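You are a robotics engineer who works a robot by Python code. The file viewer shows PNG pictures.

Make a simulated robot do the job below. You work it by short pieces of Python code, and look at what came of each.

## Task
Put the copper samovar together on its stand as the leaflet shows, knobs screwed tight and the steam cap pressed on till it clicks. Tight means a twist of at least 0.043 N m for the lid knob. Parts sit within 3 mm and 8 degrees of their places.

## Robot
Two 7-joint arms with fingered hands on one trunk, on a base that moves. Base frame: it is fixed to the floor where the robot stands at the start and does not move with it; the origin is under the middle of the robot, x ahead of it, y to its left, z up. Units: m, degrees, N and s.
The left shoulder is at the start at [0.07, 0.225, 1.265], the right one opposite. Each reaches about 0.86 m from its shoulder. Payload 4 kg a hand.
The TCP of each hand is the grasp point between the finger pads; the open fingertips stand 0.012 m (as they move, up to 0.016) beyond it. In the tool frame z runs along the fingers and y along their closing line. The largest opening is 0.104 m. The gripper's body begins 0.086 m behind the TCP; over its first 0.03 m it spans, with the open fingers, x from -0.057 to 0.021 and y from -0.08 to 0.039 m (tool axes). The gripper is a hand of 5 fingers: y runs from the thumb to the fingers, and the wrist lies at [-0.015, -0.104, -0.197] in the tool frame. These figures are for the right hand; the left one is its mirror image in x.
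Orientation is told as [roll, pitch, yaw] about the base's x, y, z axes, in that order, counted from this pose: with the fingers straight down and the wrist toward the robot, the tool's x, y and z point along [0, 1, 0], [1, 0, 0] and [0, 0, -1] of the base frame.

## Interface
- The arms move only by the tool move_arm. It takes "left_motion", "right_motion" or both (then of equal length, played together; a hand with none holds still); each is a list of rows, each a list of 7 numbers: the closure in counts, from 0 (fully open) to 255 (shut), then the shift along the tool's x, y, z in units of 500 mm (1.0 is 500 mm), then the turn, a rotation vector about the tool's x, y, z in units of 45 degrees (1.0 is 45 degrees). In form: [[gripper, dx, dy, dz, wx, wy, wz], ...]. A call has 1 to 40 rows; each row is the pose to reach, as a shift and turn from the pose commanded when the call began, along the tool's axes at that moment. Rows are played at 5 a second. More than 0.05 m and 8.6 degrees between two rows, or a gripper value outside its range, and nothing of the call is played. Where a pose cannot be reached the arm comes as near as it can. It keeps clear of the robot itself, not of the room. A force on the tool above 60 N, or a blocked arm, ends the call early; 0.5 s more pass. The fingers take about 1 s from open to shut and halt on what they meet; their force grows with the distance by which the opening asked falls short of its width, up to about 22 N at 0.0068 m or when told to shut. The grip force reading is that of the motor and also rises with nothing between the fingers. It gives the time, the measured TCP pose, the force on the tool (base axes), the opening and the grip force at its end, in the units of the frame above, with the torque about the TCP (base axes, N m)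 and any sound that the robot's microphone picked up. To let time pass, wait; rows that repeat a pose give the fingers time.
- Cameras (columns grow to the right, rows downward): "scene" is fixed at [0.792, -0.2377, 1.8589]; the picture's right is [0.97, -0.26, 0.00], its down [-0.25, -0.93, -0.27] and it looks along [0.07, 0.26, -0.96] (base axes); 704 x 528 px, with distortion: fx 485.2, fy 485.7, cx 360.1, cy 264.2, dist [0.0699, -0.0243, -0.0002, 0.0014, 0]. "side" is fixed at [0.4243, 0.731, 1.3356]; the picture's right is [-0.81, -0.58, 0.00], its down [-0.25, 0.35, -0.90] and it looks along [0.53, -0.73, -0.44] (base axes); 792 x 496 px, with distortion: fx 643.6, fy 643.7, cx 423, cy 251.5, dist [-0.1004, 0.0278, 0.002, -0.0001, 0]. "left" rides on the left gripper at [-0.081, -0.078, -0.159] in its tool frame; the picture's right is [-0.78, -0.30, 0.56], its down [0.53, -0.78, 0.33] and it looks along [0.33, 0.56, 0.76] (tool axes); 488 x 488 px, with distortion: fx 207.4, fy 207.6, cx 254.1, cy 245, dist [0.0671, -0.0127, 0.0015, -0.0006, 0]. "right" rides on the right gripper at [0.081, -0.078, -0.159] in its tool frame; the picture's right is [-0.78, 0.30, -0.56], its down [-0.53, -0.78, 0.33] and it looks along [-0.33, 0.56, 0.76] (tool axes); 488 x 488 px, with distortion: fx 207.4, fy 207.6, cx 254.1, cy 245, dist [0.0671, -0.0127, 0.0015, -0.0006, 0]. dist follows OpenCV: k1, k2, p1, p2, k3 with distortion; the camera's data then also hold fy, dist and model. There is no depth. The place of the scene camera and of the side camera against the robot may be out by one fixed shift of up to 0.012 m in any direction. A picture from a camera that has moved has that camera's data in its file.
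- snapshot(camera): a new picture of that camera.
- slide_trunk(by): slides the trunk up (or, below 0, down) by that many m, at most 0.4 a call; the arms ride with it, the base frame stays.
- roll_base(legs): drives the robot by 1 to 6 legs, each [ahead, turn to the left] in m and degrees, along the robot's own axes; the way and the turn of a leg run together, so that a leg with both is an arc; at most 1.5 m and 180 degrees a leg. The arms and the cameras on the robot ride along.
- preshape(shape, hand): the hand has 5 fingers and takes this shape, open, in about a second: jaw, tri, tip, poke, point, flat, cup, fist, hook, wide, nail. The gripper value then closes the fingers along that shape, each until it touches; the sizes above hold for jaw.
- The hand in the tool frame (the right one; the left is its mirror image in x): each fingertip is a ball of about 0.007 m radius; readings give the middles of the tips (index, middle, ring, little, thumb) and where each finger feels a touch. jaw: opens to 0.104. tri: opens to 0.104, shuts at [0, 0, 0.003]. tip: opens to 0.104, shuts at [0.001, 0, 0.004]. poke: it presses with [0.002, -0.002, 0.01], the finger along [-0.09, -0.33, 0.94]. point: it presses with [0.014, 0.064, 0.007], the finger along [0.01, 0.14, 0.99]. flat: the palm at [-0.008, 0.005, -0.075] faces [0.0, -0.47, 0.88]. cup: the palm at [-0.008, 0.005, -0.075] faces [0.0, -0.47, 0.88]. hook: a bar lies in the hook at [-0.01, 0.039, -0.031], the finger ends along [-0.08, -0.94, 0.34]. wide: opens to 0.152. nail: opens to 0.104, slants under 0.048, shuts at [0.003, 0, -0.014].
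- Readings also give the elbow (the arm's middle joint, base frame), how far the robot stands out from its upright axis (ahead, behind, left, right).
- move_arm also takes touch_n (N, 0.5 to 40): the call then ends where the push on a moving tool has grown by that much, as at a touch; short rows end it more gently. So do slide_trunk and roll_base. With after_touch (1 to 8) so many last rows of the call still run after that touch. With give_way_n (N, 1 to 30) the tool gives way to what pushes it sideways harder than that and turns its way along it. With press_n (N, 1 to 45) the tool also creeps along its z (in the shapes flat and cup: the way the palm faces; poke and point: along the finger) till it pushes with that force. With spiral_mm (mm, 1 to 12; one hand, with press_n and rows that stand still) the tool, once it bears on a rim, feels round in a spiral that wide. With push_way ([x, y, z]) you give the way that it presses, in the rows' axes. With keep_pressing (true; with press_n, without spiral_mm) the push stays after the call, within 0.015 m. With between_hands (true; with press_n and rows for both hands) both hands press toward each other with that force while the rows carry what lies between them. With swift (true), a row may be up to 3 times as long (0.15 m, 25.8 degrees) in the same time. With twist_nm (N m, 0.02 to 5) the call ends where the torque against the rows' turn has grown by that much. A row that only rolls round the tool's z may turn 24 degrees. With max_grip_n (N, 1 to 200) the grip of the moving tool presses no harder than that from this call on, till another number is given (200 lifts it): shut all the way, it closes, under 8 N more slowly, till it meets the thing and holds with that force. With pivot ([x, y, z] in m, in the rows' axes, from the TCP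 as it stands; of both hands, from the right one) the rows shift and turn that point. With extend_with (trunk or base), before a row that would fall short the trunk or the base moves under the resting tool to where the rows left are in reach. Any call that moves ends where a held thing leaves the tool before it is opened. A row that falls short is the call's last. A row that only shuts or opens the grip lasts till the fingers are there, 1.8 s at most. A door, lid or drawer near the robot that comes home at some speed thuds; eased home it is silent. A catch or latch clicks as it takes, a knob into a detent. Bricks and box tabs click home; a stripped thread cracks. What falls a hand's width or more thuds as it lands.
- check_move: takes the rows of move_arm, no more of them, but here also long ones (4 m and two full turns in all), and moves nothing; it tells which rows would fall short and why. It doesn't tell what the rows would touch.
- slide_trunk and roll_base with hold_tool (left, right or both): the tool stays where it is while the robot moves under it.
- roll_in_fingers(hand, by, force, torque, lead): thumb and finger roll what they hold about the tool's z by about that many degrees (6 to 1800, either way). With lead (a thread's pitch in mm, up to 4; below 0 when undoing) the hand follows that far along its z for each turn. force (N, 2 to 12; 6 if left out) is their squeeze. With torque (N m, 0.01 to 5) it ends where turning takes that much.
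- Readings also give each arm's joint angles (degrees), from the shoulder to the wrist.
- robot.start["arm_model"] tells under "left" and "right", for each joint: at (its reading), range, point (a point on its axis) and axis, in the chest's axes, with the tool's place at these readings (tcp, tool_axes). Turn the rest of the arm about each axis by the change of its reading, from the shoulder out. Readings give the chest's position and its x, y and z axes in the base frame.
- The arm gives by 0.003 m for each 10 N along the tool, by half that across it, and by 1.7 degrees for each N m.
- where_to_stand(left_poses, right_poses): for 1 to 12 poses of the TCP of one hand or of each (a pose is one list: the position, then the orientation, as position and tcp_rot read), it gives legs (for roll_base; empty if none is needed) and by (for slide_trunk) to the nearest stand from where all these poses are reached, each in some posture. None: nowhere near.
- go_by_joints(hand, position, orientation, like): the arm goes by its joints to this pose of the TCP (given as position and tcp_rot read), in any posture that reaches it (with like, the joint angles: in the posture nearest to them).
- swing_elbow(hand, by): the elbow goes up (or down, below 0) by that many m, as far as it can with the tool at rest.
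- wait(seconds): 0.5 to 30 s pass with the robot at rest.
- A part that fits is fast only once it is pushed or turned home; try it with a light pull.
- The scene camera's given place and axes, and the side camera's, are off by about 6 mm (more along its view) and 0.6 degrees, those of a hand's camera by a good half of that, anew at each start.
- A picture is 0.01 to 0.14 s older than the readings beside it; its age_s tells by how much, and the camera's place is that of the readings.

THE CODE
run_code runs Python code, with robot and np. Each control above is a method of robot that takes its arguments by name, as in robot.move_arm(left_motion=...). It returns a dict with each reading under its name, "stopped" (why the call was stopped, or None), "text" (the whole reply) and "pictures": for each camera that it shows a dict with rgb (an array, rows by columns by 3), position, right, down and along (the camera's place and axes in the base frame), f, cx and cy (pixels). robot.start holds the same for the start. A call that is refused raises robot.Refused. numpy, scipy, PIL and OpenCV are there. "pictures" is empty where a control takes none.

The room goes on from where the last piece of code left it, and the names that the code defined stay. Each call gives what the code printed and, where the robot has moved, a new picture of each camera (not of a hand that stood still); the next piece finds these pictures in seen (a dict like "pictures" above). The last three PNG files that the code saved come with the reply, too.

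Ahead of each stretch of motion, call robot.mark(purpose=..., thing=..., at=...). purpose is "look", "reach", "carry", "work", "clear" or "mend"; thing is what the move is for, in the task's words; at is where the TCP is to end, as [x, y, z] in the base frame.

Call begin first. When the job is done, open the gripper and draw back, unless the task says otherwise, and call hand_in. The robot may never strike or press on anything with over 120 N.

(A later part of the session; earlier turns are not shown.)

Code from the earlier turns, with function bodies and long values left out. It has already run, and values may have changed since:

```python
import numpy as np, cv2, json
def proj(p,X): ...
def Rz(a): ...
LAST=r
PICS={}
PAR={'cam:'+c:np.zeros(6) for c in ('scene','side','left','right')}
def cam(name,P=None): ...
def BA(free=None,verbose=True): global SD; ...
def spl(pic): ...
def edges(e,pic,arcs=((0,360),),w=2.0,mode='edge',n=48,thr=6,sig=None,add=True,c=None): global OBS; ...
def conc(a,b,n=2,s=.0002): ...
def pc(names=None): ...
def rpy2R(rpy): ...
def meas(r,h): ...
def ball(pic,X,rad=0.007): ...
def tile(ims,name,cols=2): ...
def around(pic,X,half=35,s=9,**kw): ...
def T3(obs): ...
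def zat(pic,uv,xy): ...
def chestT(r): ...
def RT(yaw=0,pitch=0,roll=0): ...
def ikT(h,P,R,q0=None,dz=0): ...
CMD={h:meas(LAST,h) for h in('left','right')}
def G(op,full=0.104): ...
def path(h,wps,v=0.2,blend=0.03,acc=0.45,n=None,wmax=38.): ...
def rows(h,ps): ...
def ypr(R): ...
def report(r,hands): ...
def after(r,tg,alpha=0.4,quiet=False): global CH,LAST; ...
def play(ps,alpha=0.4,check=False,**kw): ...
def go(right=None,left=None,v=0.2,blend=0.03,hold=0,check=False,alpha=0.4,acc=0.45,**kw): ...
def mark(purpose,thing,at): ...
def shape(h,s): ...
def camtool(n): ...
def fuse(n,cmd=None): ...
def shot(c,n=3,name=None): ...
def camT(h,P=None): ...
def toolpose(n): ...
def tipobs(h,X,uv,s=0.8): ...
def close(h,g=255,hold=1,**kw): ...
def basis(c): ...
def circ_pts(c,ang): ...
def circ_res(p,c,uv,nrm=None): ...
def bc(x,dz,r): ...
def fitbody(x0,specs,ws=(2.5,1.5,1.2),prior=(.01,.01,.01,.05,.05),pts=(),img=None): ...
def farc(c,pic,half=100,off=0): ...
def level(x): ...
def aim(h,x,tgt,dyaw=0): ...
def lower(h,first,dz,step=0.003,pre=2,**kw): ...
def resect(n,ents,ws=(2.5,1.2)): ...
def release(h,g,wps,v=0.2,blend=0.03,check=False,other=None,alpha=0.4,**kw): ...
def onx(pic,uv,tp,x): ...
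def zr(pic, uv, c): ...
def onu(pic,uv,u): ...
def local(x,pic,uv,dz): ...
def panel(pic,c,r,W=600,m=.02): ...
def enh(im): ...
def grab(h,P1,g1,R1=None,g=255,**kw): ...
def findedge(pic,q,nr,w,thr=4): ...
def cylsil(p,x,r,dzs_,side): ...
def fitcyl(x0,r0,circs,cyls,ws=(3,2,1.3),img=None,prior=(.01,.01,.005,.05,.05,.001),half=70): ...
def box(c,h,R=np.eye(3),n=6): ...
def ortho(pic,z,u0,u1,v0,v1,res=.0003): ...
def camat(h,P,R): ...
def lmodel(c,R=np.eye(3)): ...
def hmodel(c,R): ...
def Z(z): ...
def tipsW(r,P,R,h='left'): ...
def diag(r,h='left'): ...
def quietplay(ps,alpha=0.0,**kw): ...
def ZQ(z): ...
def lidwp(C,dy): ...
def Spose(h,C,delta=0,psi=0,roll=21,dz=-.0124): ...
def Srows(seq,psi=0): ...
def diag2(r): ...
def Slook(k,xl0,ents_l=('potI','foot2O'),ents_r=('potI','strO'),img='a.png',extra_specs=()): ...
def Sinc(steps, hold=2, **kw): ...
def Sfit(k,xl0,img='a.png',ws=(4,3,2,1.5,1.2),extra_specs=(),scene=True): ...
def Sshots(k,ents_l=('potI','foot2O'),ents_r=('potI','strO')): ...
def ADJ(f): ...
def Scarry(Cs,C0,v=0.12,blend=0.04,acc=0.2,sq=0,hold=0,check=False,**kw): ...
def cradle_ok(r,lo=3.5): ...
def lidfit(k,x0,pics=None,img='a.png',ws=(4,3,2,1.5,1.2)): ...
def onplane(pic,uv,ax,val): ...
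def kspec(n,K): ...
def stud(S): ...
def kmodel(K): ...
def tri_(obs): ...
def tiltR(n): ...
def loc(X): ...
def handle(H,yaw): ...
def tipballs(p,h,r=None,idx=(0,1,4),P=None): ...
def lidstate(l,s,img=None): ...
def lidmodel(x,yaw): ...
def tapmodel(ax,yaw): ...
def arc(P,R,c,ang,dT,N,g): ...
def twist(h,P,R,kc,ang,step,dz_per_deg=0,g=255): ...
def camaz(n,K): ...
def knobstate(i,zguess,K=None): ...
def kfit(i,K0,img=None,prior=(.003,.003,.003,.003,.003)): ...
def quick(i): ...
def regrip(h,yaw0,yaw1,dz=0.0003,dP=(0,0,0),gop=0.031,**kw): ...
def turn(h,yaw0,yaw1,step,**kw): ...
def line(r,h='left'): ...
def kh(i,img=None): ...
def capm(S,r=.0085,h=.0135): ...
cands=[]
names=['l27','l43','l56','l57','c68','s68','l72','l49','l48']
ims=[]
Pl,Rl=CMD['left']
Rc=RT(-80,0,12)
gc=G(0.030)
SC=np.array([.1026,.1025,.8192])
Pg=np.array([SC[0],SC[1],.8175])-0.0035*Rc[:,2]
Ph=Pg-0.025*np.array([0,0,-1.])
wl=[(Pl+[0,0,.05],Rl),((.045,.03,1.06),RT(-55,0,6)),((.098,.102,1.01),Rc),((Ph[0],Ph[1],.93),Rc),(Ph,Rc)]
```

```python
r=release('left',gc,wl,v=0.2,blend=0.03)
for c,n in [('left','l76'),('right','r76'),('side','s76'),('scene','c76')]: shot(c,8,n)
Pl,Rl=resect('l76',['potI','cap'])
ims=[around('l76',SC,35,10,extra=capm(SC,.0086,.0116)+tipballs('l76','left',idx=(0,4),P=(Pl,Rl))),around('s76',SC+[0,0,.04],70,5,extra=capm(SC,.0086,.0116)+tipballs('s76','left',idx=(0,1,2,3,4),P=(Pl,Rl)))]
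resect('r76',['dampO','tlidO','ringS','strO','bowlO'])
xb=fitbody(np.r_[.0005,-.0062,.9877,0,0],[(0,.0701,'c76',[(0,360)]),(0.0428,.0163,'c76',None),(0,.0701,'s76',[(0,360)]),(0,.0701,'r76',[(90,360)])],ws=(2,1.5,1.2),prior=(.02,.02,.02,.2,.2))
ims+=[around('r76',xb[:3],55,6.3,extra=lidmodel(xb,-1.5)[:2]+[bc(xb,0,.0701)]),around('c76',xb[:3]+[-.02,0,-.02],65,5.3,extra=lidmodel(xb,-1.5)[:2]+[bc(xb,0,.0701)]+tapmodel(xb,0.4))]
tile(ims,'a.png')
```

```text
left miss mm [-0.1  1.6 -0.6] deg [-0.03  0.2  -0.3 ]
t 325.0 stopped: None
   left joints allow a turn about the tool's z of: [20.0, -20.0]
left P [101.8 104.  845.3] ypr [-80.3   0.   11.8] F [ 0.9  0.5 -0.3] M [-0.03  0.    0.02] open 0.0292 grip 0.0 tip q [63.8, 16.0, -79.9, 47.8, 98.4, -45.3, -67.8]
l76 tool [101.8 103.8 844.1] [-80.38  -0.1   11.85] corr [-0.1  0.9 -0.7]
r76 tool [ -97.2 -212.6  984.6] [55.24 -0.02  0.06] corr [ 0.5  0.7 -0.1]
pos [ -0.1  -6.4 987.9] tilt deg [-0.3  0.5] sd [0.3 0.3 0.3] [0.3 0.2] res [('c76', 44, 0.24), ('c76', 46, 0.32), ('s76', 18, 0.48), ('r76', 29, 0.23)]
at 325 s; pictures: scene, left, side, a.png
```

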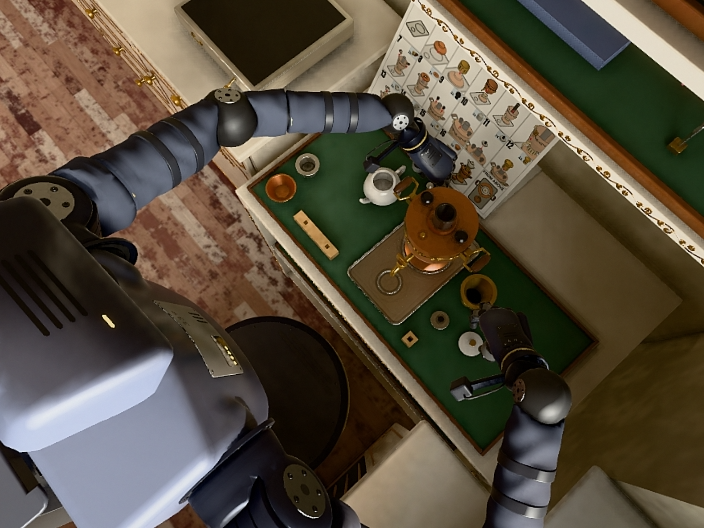

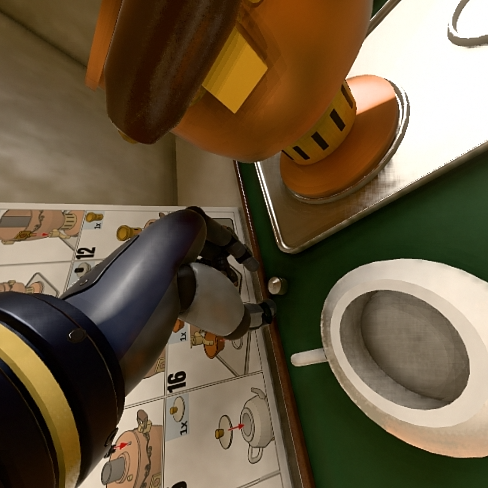

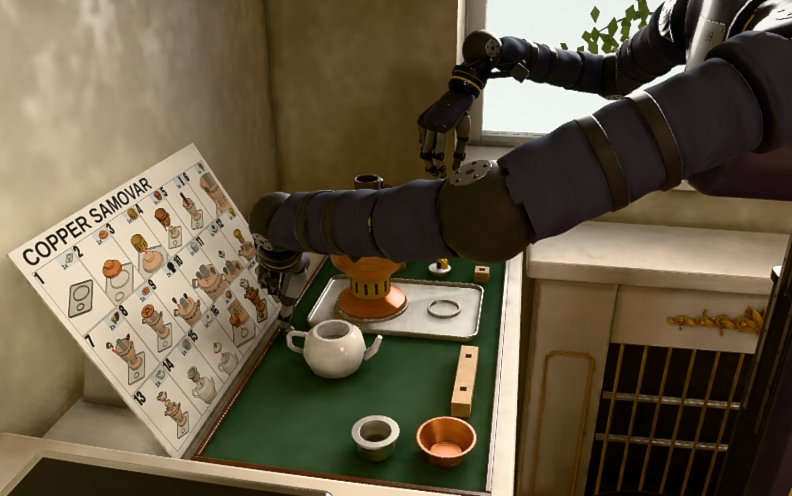

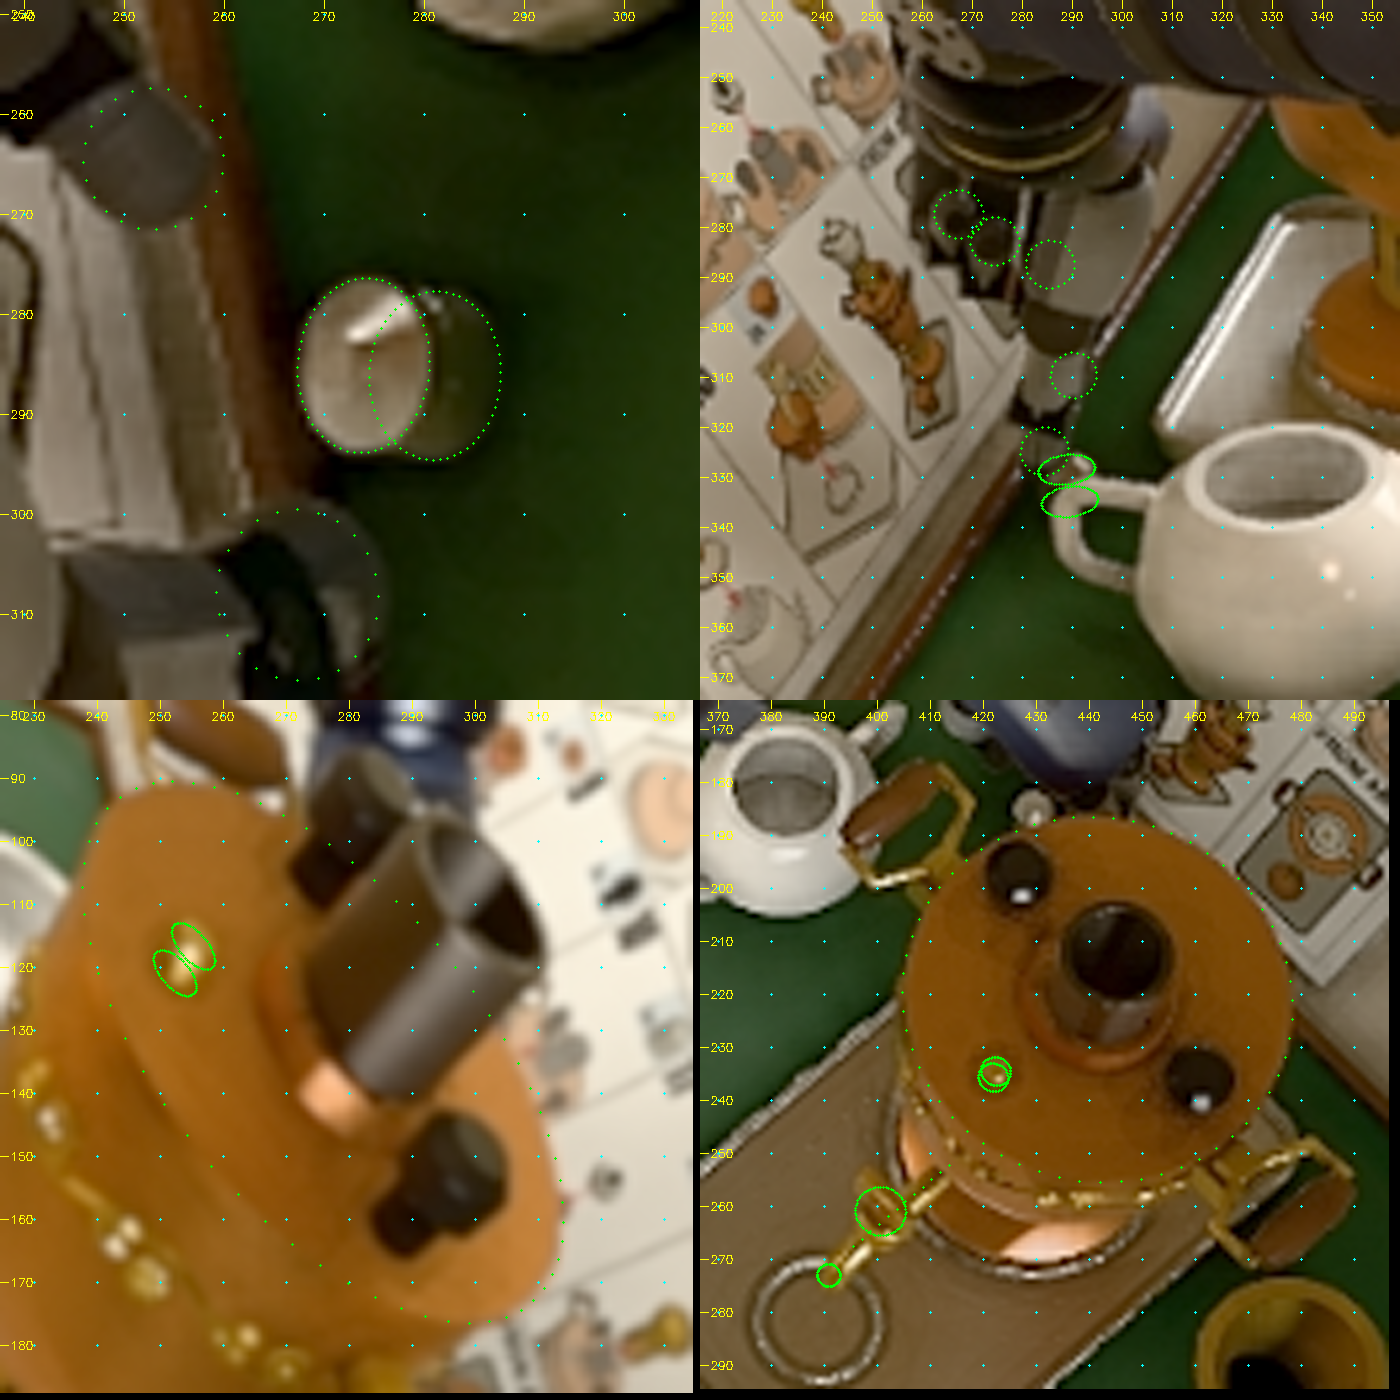

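```python
CMD['left']=(Pl,Rl)
mark('reach','steam cap',Pg)
ps=[(Pl+(Pg-Pl)*np.array(f),Rc,G(0.028)) for f in[(.7,.7,.2),(1,1,.45),(1,1,.7),(1,1,.88),(1,1,1)]]
r=play({'left':ps},0.0,touch_n=3);print(r['left_fingertips'])
shot('left',8,'l77');Pl,Rl=resect('l77',['potI','cap'])
ft=np.array(r['left_fingertips']);print((Pl+Rl@ft[0])*1e3,(Pl+Rl@ft[4])*1e3)
tile([around('l77',SC,35,12,extra=capm(SC,.0086,.0116)+tipballs('l77','left',idx=(0,4),P=(Pl,Rl)),gamma=.55)],'a.png',1)
```

```text
left miss mm [ 0.  -1.1  2.3] deg [0.08 0.12 0.3 ]
t 326.4 stopped: None
   left joints allow a turn about the tool's z of: [20.0, -20.0]
left P [101.9 101.3 823.2] ypr [-79.7   0.1  11.9] F [1.3 0.2 0.3] M [0. 0. 0.] open 0.0275 grip 0.1 tip q [61.7, 13.6, -78.7, 43.3, 98.7, -44.2, -71.1]
[[0.0013, 0.0206, 0.0047], [0.0083, -0.0023, -0.0481], [0.0246, -0.007, -0.0551], [0.0358, -0.0079, -0.0623], [0.0, -0.0219, 0.0038]]
l77 tool [101.6 101.  821.6] [-79.76   0.13  11.81] corr [-0.3  0.7 -1.2]
[107.4921  81.1251 817.2523] [ 98.5069 122.6885 817.9606]
at 326 s; pictures: scene, left, side, a.png
```

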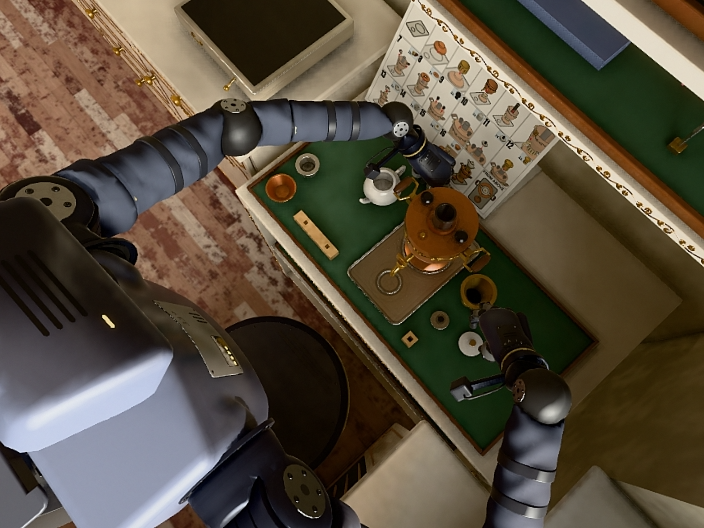

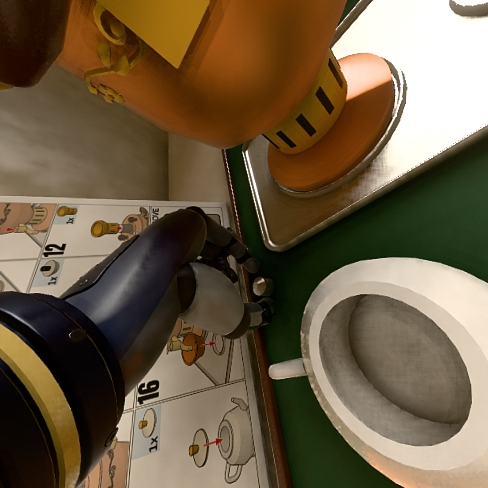

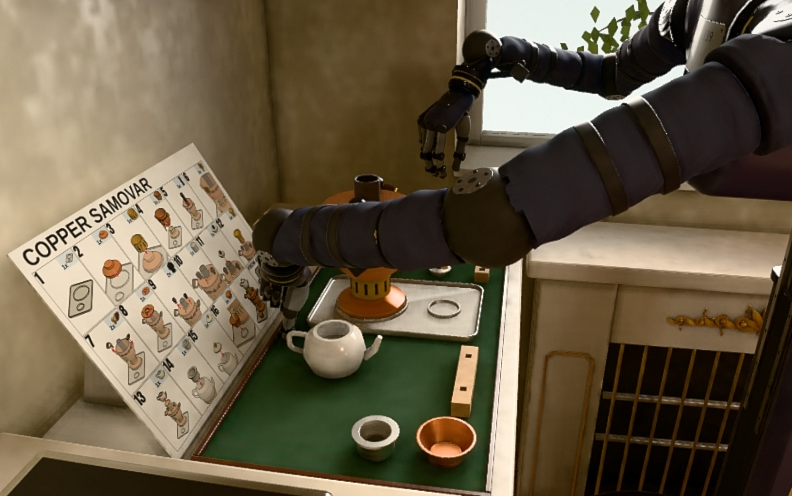

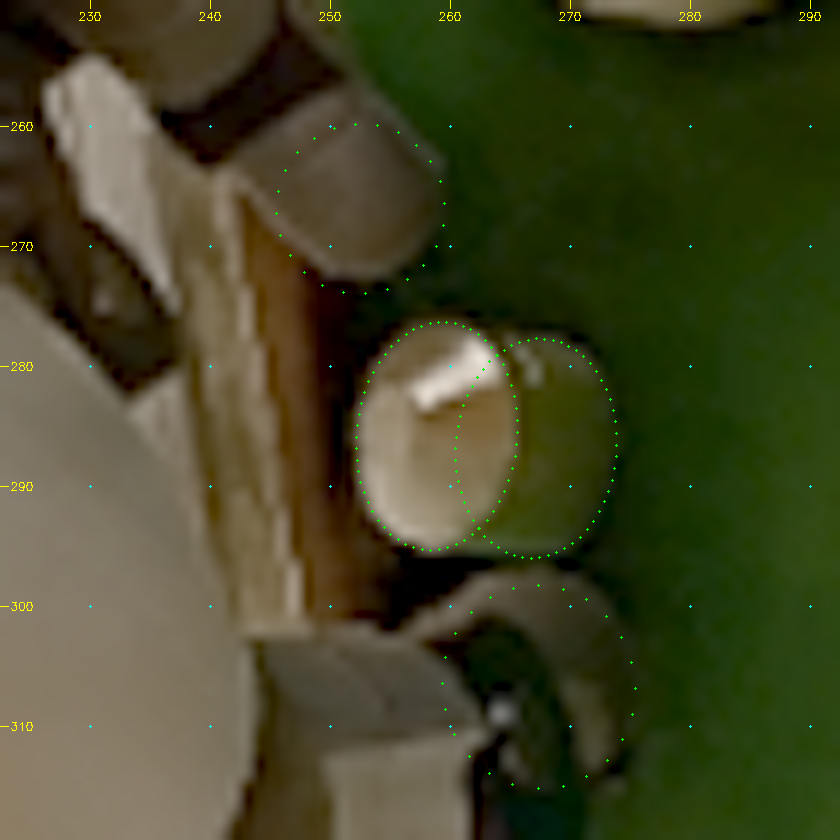

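```python
CMD['left']=(Pl,Rl)
r=grab('left',Pl+[0,.0012,-.0011],G(0.024),Rc,max_grip_n=14)
shot('left',8,'l78');Pl,Rl=resect('l78',['potI'])
tile([around('l78',SC,35,12,extra=capm(SC,.0086,.0116)+tipballs('l78','left',idx=(0,4),P=(Pl,Rl)),gamma=.55)],'a.png',1)
```

```text
left miss mm [0.6 0.9 1.6] deg [0.08 0.12 0.3 ]
t 328.1 stopped: None
   left_touch: [[-0.0009, 0.008, 0.0038], -, -, -, [-0.0003, -0.009, 0.0023]]
   left joints allow a turn about the tool's z of: [20.0, -20.0]
left P [102.2 103.1 822.1] ypr [-79.7   0.1  11.9] F [0.4 0.8 0.2] M [ 0.03 -0.05 -0.01] open 0.0144 grip 13.8 tip q [61.6, 13.6, -78.6, 43.0, 98.8, -44.2, -71.5]
[[-0.0021, 0.0123, 0.0036], [0.0083, -0.003, -0.0532], [0.0252, -0.0066, -0.0605], [0.0363, -0.0078, -0.0661], [0.0001, -0.0141, 0.0016]]
l78 tool [101.5 102.5 820.9] [-79.81   0.04  11.85] corr [ 0.2  0.8 -0.7]
at 328 s; pictures: scene, left, side, a.png
```

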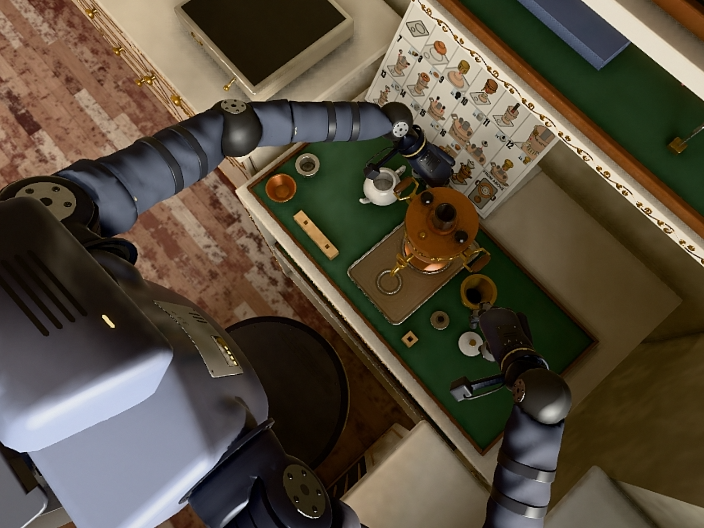

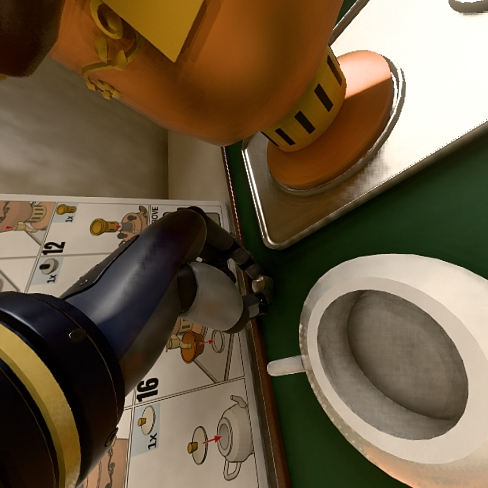

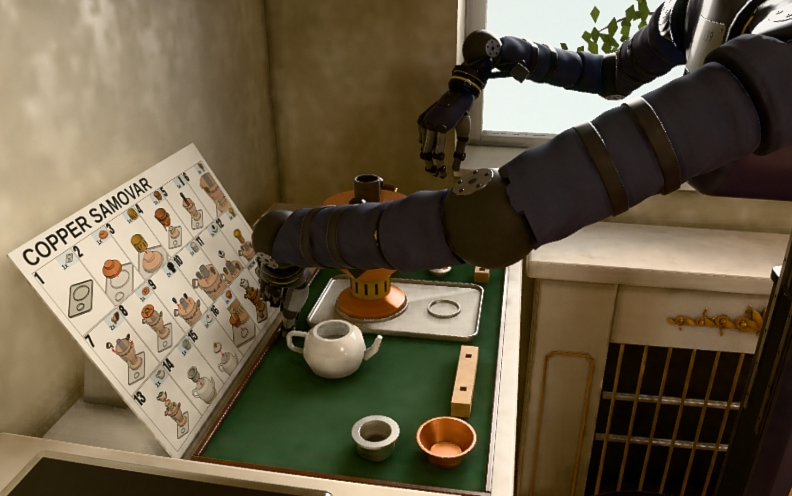

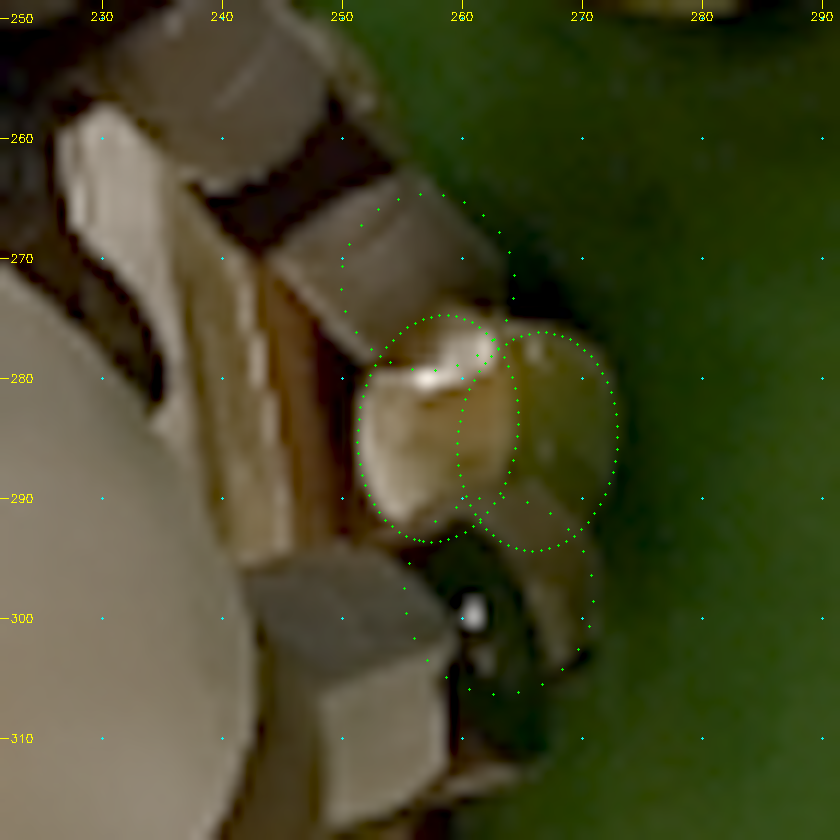

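```python
CMD['left']=(Pl,Rl)
capT=Rl.T@(SC-Pl);capN=Rl.T@np.array([0,0,1.]);print(capT,capN)
VT=np.array([-.0492,-.0050,.9945])
Rv=Rz(5)@Rl
Ph=VT+[0,0,.008+.0116]-Rv@capT
mark('carry','steam cap',Ph)
wl=[(Pl+[0,0,.10],Rl),((.092,.102,1.035),Rl),((.01,.095,1.05),Rv),((Ph[0]-.006,Ph[1]+.012,1.04),Rv),(Ph,Rv)]
r=go(left=wl,v=0.2,blend=0.025);print(r['left_fingertips'])
for c,n in [('left','l79'),('right','r79'),('side','s79'),('scene','c79')]: shot(c,8,n)
PAR['c:lid3O'][:3]=[.0002,-.0063,.9877];PAR['c:pipeI'][:3]=[.0002,-.0063,1.0305]
resect('r79',['dampO','tlidO','ringS','strO','bowlO'])
Pl,Rl=resect('l79',['ringS','dampO','tlidO'])
C=Pl+Rl@capT;print(C)
def ventm(V,r=.0053,h=.0068): return [np.r_[V,r],np.r_[V-[0,0,h],r]]
ims=[around(p,VT+[0,0,.008],h,350/h,extra=capm(C,.0086,.0116)+ventm(VT)+[PAR['c:lid3O'],PAR['c:pipeI']],gamma=.6) for p,h in[('l79',30),('r79',25),('s79',40),('r79',60)]]
tile(ims,'a.png')
```

```text
[0.0007 0.0002 0.0019] [ 0.2053 -0.0006 -0.9787]
left miss mm [-0.6  1.8  0.5] deg [ 0.29 -0.08 -0.39]
t 331.4 stopped: None
   left_touch: [[-0.0003, 0.008, 0.0031], -, -, -, [0.0, -0.0092, 0.0027]]
   left joints allow a turn about the tool's z of: [170.0, -160.0]
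left P [ -50.9   -3.3 1016.3] ypr [-75.2   0.3  12. ] F [-0.1 -0.3  0.1] M [ 0.03 -0.   -0.01] open 0.0138 grip 13.9 tip q [82.3, 24.6, -90.3, 102.3, 68.5, -51.7, 3.1]
[[-0.0021, 0.0123, 0.0036], [0.0082, -0.0017, -0.0579], [0.0251, -0.0057, -0.0662], [0.0372, -0.005, -0.0705], [0.0001, -0.0141, 0.0016]]
r79 tool [ -97.3 -212.5  984.6] [55.26 -0.04  0.05] corr [ 0.6  0.6 -0.2]
l79 tool [ -51.5   -3.2 1016.4] [-75.15   0.23  11.96] corr [-0.1  0.1  0.3]
[-0.0505 -0.0032  1.0147]
at 331 s; pictures: scene, left, side, a.png
```

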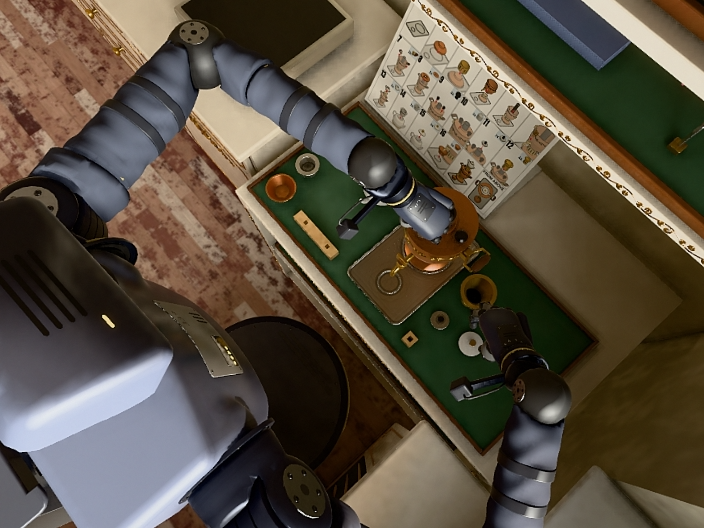

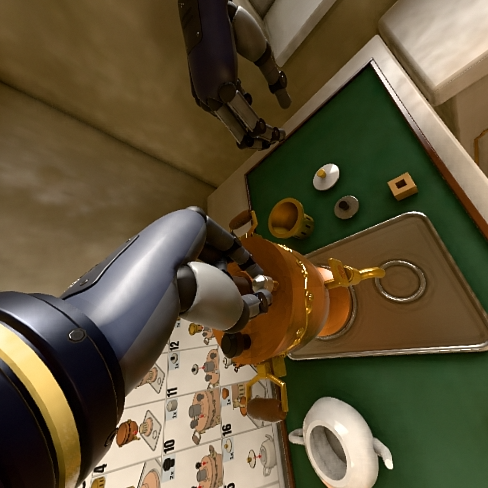

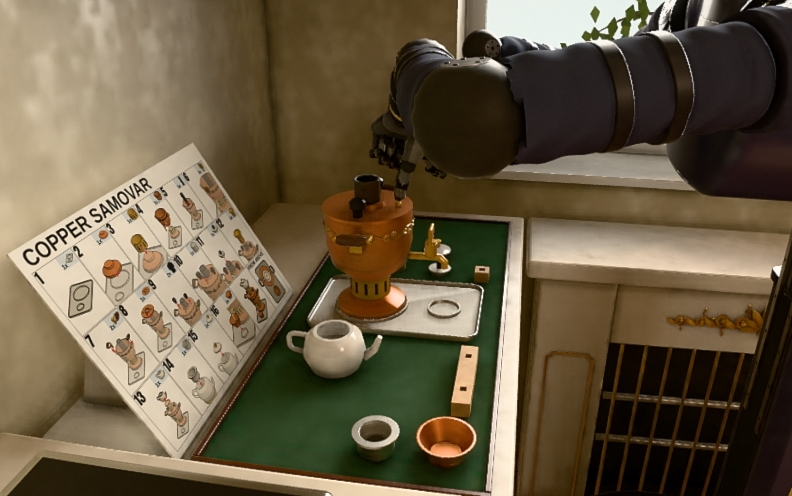

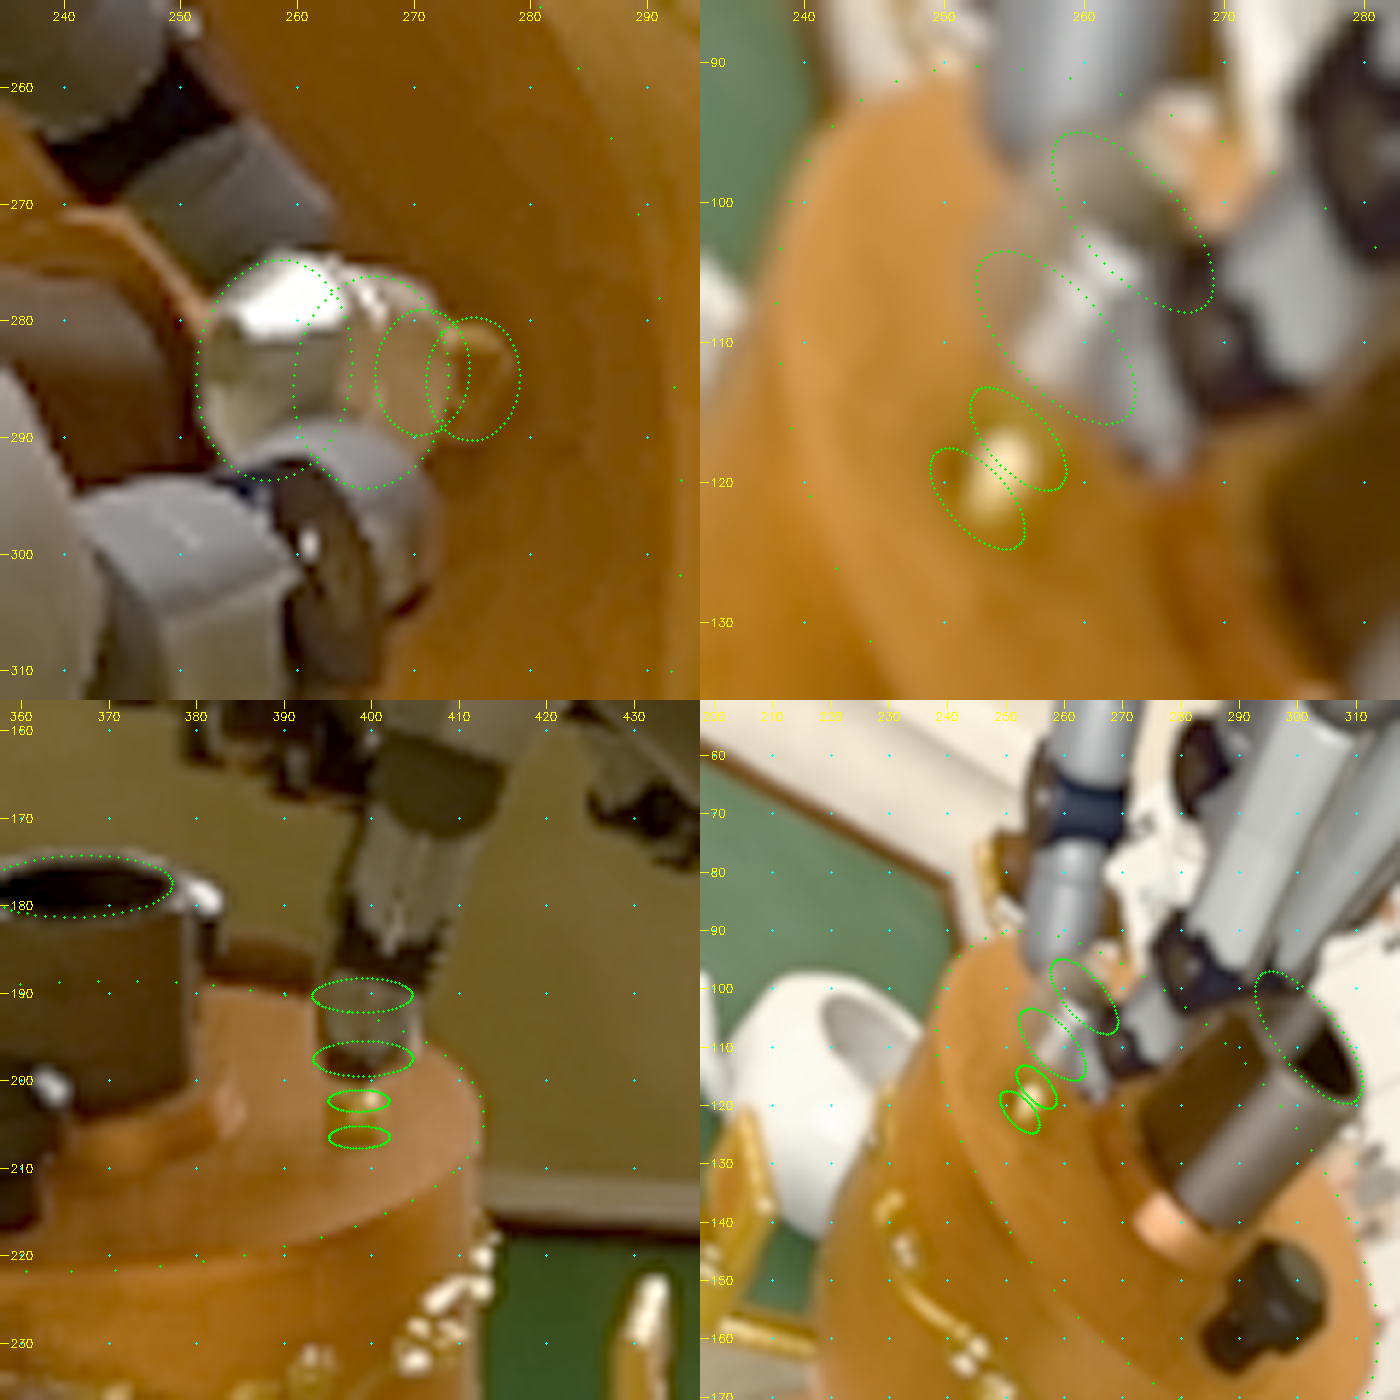

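```python
def enh(im):
    f=im.astype(float);lo,hi=np.percentile(f.reshape(-1,3),[1,99],axis=0);return np.clip((f-lo)/(hi-lo+1e-6)*255,0,255).astype(np.uint8)
def around2(p,X,h,extra,S=700):
    u,v=proj(cam(p),X);u=int(u);v=int(v);s=S/(2*h)
    im=cv2.resize(np.clip(PICS[p]['rgb'][v-h:v+h,u-h:u+h],0,255).astype(np.float32),(S,S),interpolation=cv2.INTER_CUBIC)
    im=np.ascontiguousarray(enh(im))
    for c in extra:
        c=np.array(c);q=proj(cam(p),circ_pts(c,np.radians(np.arange(0,360,10))) if c.ndim==1 else c)
        for a,b in q: cv2.circle(im,(int(round((a-(u-h)+.5)*s-.5)),int(round((b-(v-h)+.5)*s-.5))),2,(0,255,0),-1)
    cv2.putText(im,'%s %.0fpx/px'%(p,s),(8,20),0,.6,(255,255,0),1)
    return im
ex=capm(C,.0086,.0116)+ventm(VT)
tile([around2('l79',VT+[0,0,.004],18,ex),around2('r79',VT+[0,0,.004],18,ex),around2('s79',VT,12,ex),around2('c76',VT,9,ventm(VT)),around2('r76',VT,10,ventm(VT)),around2('l74',VT,14,ventm(VT))],'a.png',3)
```

```text
at 331 s; pictures: none, as the robot has not moved
```

View /workdir/runs/start0/a.png

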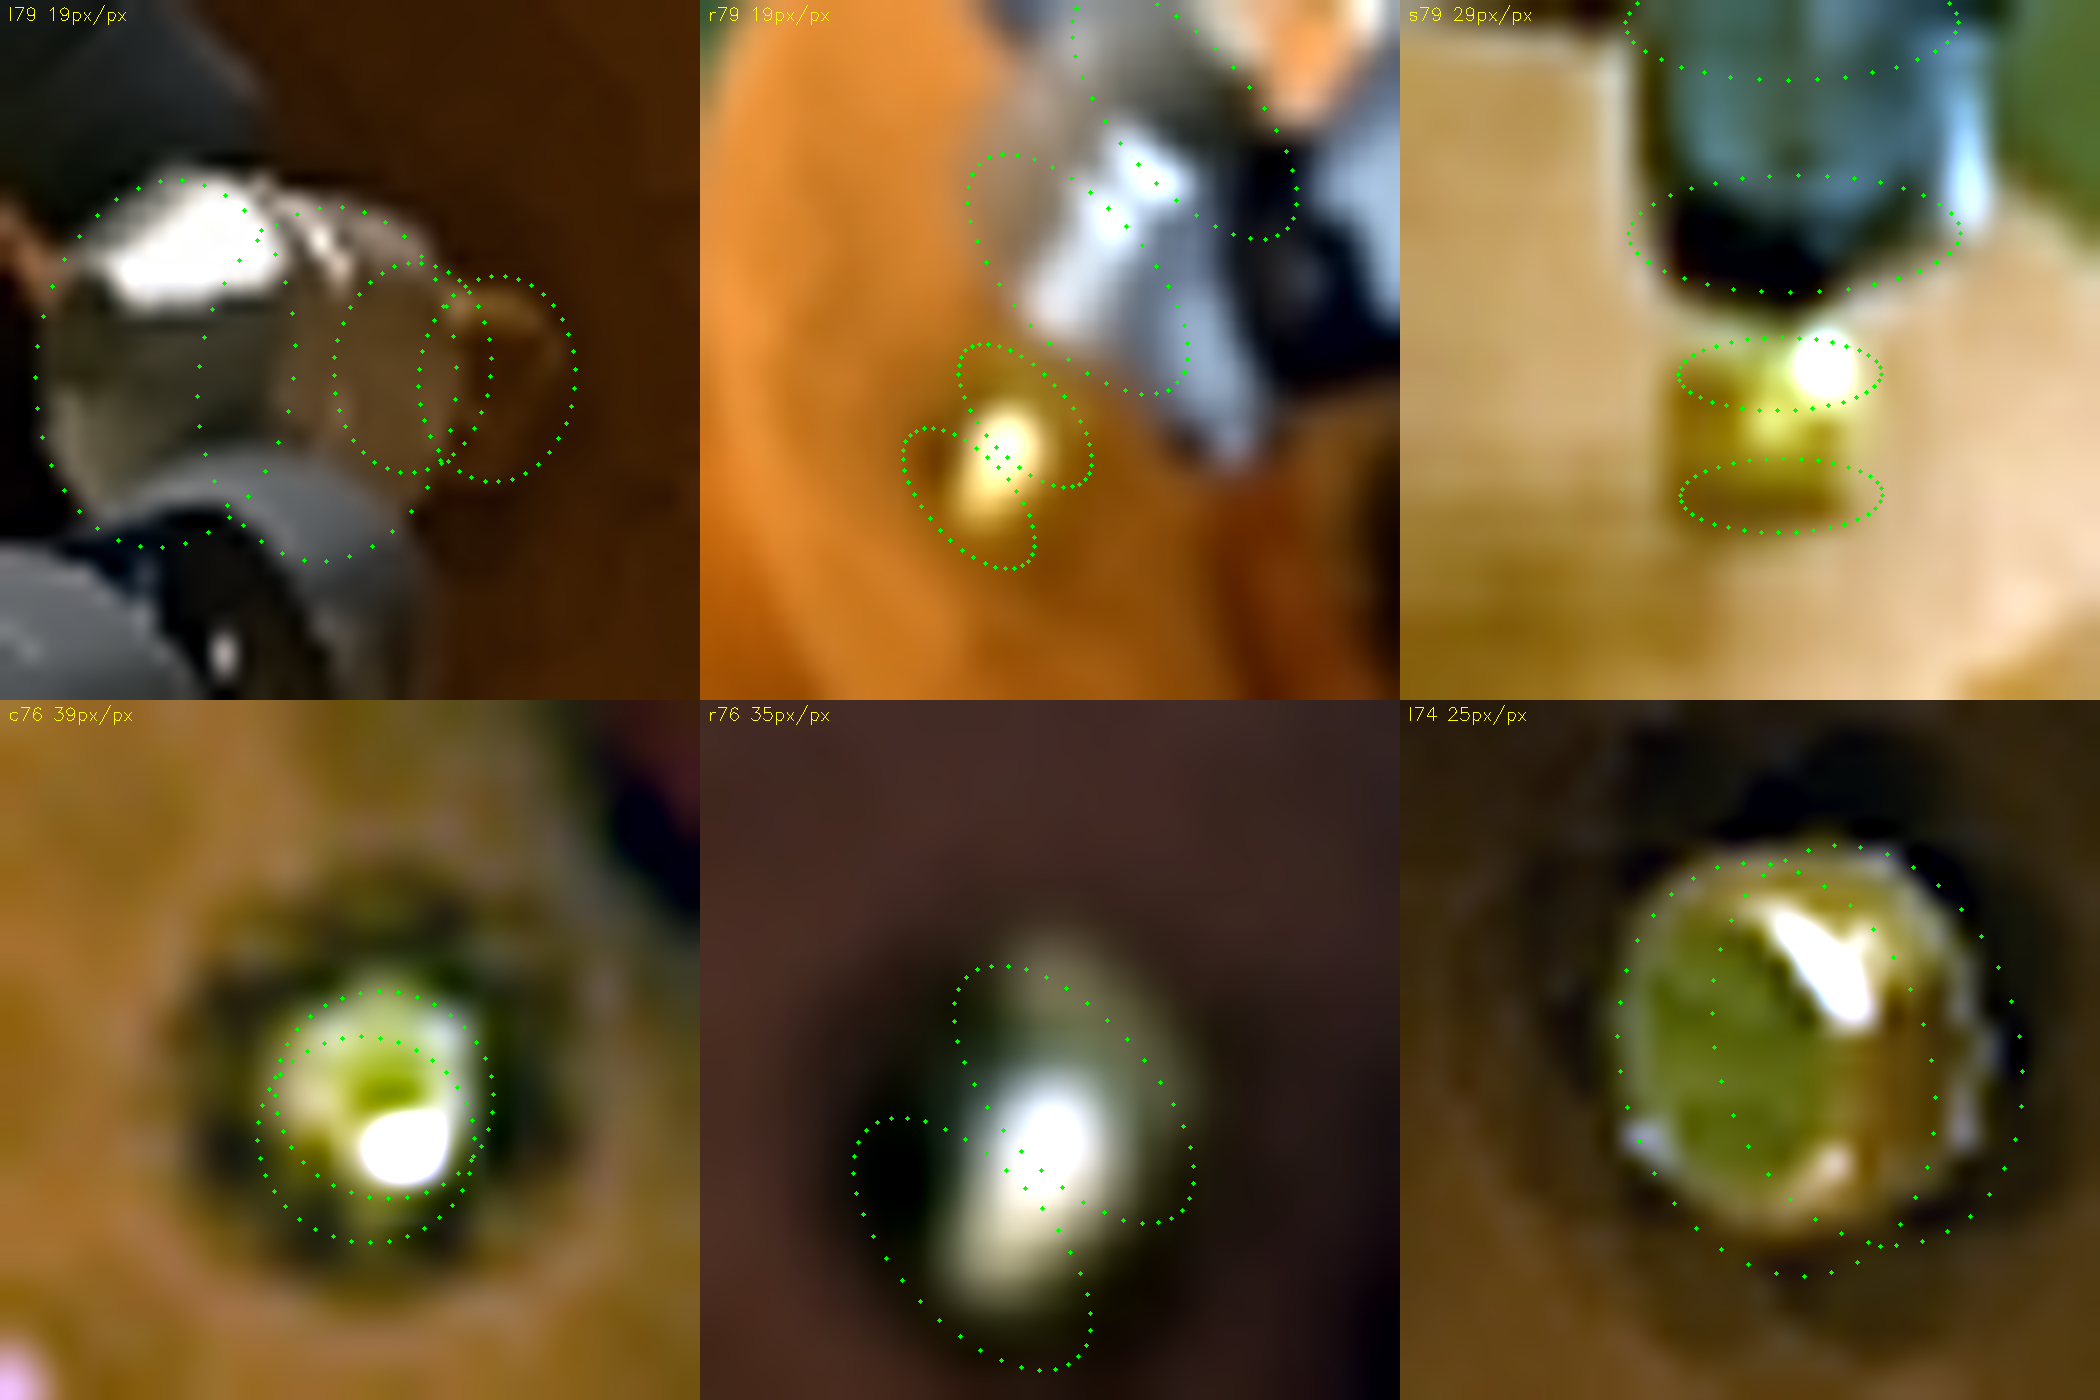

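```python
CMD['left']=(Pl,Rl)
C=np.array([-.0504,-.0036,1.0147]);VT=np.array([-.0486,-.0049,.9945])
P1=Pl+np.r_[VT[:2]-C[:2],-.004]
mark('carry','steam cap',P1-[0,0,.0115])
r=lower('left',(P1,Rl),0.0125,0.0018,pre=2,touch_n=3);print(r['left_fingertips'])
for c,n in [('left','l80'),('right','r80')]: shot(c,8,n)
resect('r80',['dampO','tlidO','ringS','strO','bowlO'])
Pl,Rl=resect('l80',['ringS','dampO','tlidO'])
C=Pl+Rl@capT;print(C)
ex=capm(C,.0086,.0116)+ventm(VT,.0048)
tile([around2('l80',VT+[0,0,.004],22,ex),around2('r80',VT+[0,0,.004],22,ex)],'a.png',2)
```

```text
left miss mm [ 0.3 -0.6  1.2] deg [-0.02 -0.04 -0.05]
t 333.9 stopped: stopped in row 9 (left hand): the force on the tool changed by as much as was asked; the commanded pose now lies on the row's line, as far along as the tool got
   left_touch: [[-0.0022, 0.0077, 0.0048], -, -, -, [-0.0007, -0.0079, 0.0018]]
   left joints allow a turn about the tool's z of: [170.0, -160.0]
   stopped in row 9 (left hand): the force on the tool changed by as much as was asked; the commanded pose now lies on the row's line, as far along as the tool got
left P [ -49.4   -5.1 1001.1] ypr [-75.2   0.2  12. ] F [0.4 0.  0.7] M [0.03 0.02 0.02] open 0.0144 grip 13.8 tip q [80.7, 24.0, -90.9, 101.4, 66.8, -50.7, 3.3]
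[[-0.0021, 0.0123, 0.0036], [0.0084, -0.0018, -0.0584], [0.0245, -0.0044, -0.0652], [0.0372, -0.005, -0.0705], [-0.0012, -0.0145, 0.0013]]
r80 tool [ -97.5 -212.5  984.5] [55.24 -0.04  0.07] corr [ 0.5  0.5 -0.2]
l80 tool [ -50.6   -5.9 1001.5] [-75.2    0.11  11.99] corr [-0.2  0.1  0.5]
[-0.0495 -0.0058  0.9998]
at 334 s; pictures: scene, left, side, a.png
```

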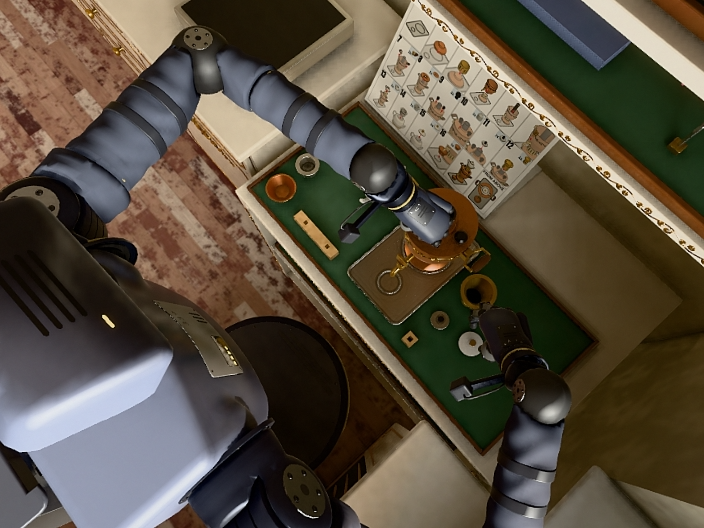

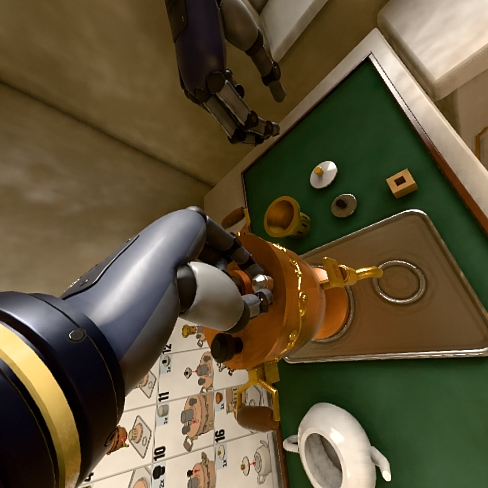

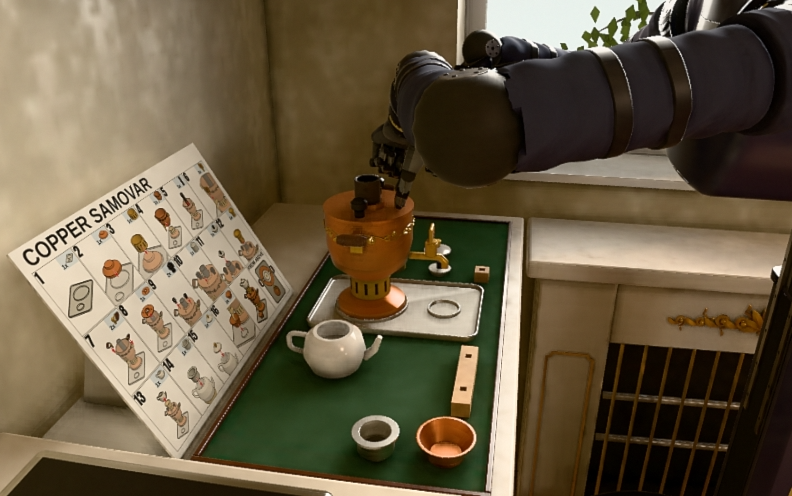

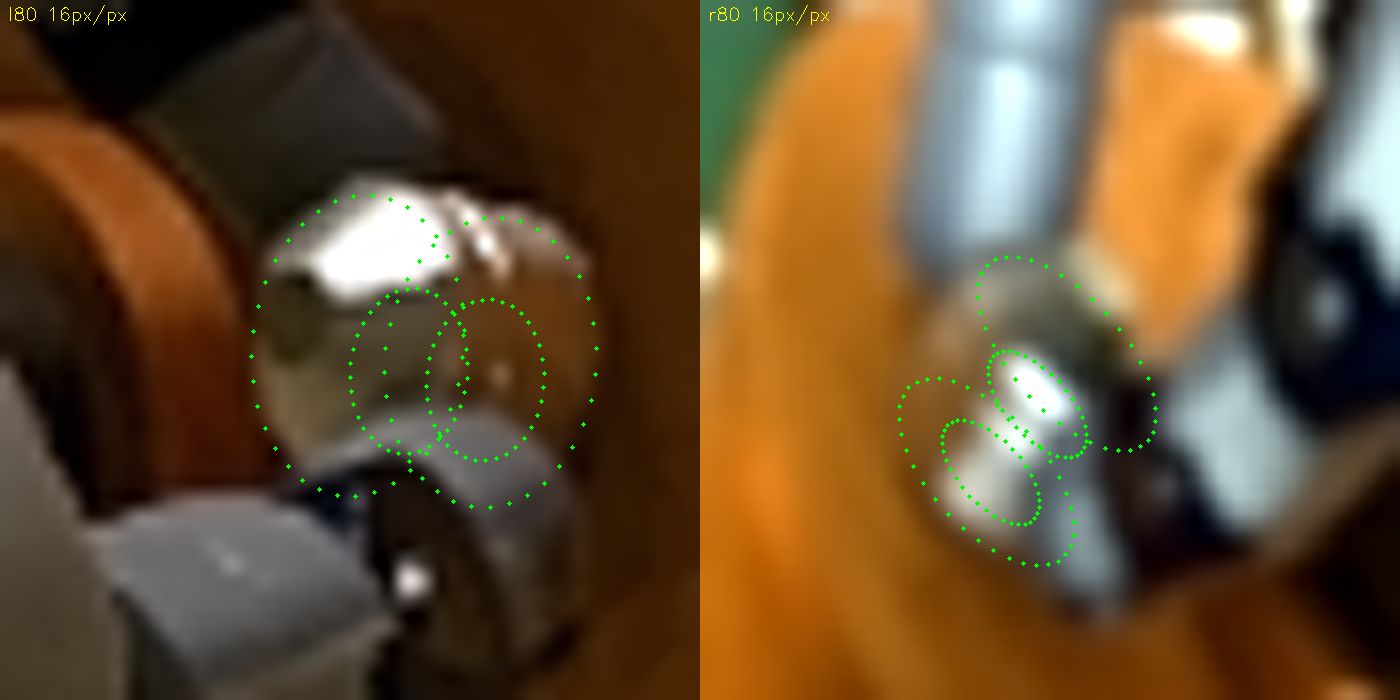

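```python
shot('side',8,'s80');shot('scene',8,'c80')
for i in (79,80):
    xb=fitbody(np.r_[-.0005,-.0062,.9877,0,0],[(0,.0701,'l%d'%i,[(90,280)]),(0,.0701,'s%d'%i,[(0,200)]),(0,.0701,'r%d'%i,[(150,360)]),(0.0428,.0163,'s%d'%i,None)],ws=(3,2,1.5,1.2),prior=(.02,.02,.02,.2,.2),img='a.png')
print(LAST['text'])
```

```text
pos [  0.4  -6.5 987.5] tilt deg [0.2 0. ] sd [0.3 0.3 0.2] [0.3 0.3] res [('l79', 25, 0.41), ('s79', 27, 0.21), ('r79', 26, 0.3), ('s79', 48, 0.24)]
pos [ -1.2  -7.1 987.3] tilt deg [ 0.5 -0.1] sd [0.3 0.3 0.2] [0.3 0.3] res [('l80', 24, 0.25), ('s80', 25, 0.14), ('r80', 23, 0.47), ('s80', 47, 0.19)]
t: 333.9
left_position: [0.985, 0.0131, 1.0011]
left_tcp_rot: [12.0, 0.2, -49.0]
left_force: [0.4, 0.2, 0.7]
left_torque: [0.02, 0.03, 0.02]
left_opening: 0.0144
left_gripper_force: 13.8
left_shape: tip
left_fingertips: [[-0.0021, 0.0123, 0.0036], [0.0084, -0.0018, -0.0584], [0.0245, -0.0044, -0.0652], [0.0372, -0.005, -0.0705], [-0.0012, -0.0145, 0.0013]]
left_touch: [[-0.0022, 0.0077, 0.0048], -, -, -, [-0.0007, -0.0079, 0.0018]]
left_joint angles: [80.7, 24.0, -90.9, 101.4, 66.8, -50.7, 3.3]
left_elbow: [0.6876, 0.3027, 1.2152]
right_position: [1.0321, -0.1947, 0.985]
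right_tcp_rot: [0.2, -0.1, 81.5]
right_force: [0.5, 0.2, -0.6]
right_torque: [0.0, -0.03, 0.0]
right_opening: 0.0297
right_gripper_force: 0.1
right_shape: tri
right_fingertips: [[0.0086, 0.0218, 0.0042], [-0.0083, 0.0228, 0.0041], [-0.0252, -0.0075, -0.056], [-0.0365, -0.0081, -0.0617], [0.0004, -0.0229, 0.0034]]
right_joint angles: [22.5, 60.4, -22.9, 115.5, 79.0, -68.8, -21.1]
right_elbow: [0.8699, -0.557, 1.1177]
left joints allow a turn about the tool's z of: [170.0, -160.0]
trunk travel left (down, up): [-0.763, 0.177]
robot x, y, heading: [0.5053, -0.1709, 26.8]
stands out: [0.559, 0.27, 0.399, 0.589]
chest position: [0.5047, -0.1714, 1.2678]
chest axes: [[0.892, 0.452, 0.0], [-0.452, 0.892, 0.0], [0.0, 0.0, 1.0]]
stopped in row 9 (left hand): the force on the tool changed by as much as was asked; the commanded pose now lies on the row's line, as far along as the tool got
at 334 s; pictures: a.png
```

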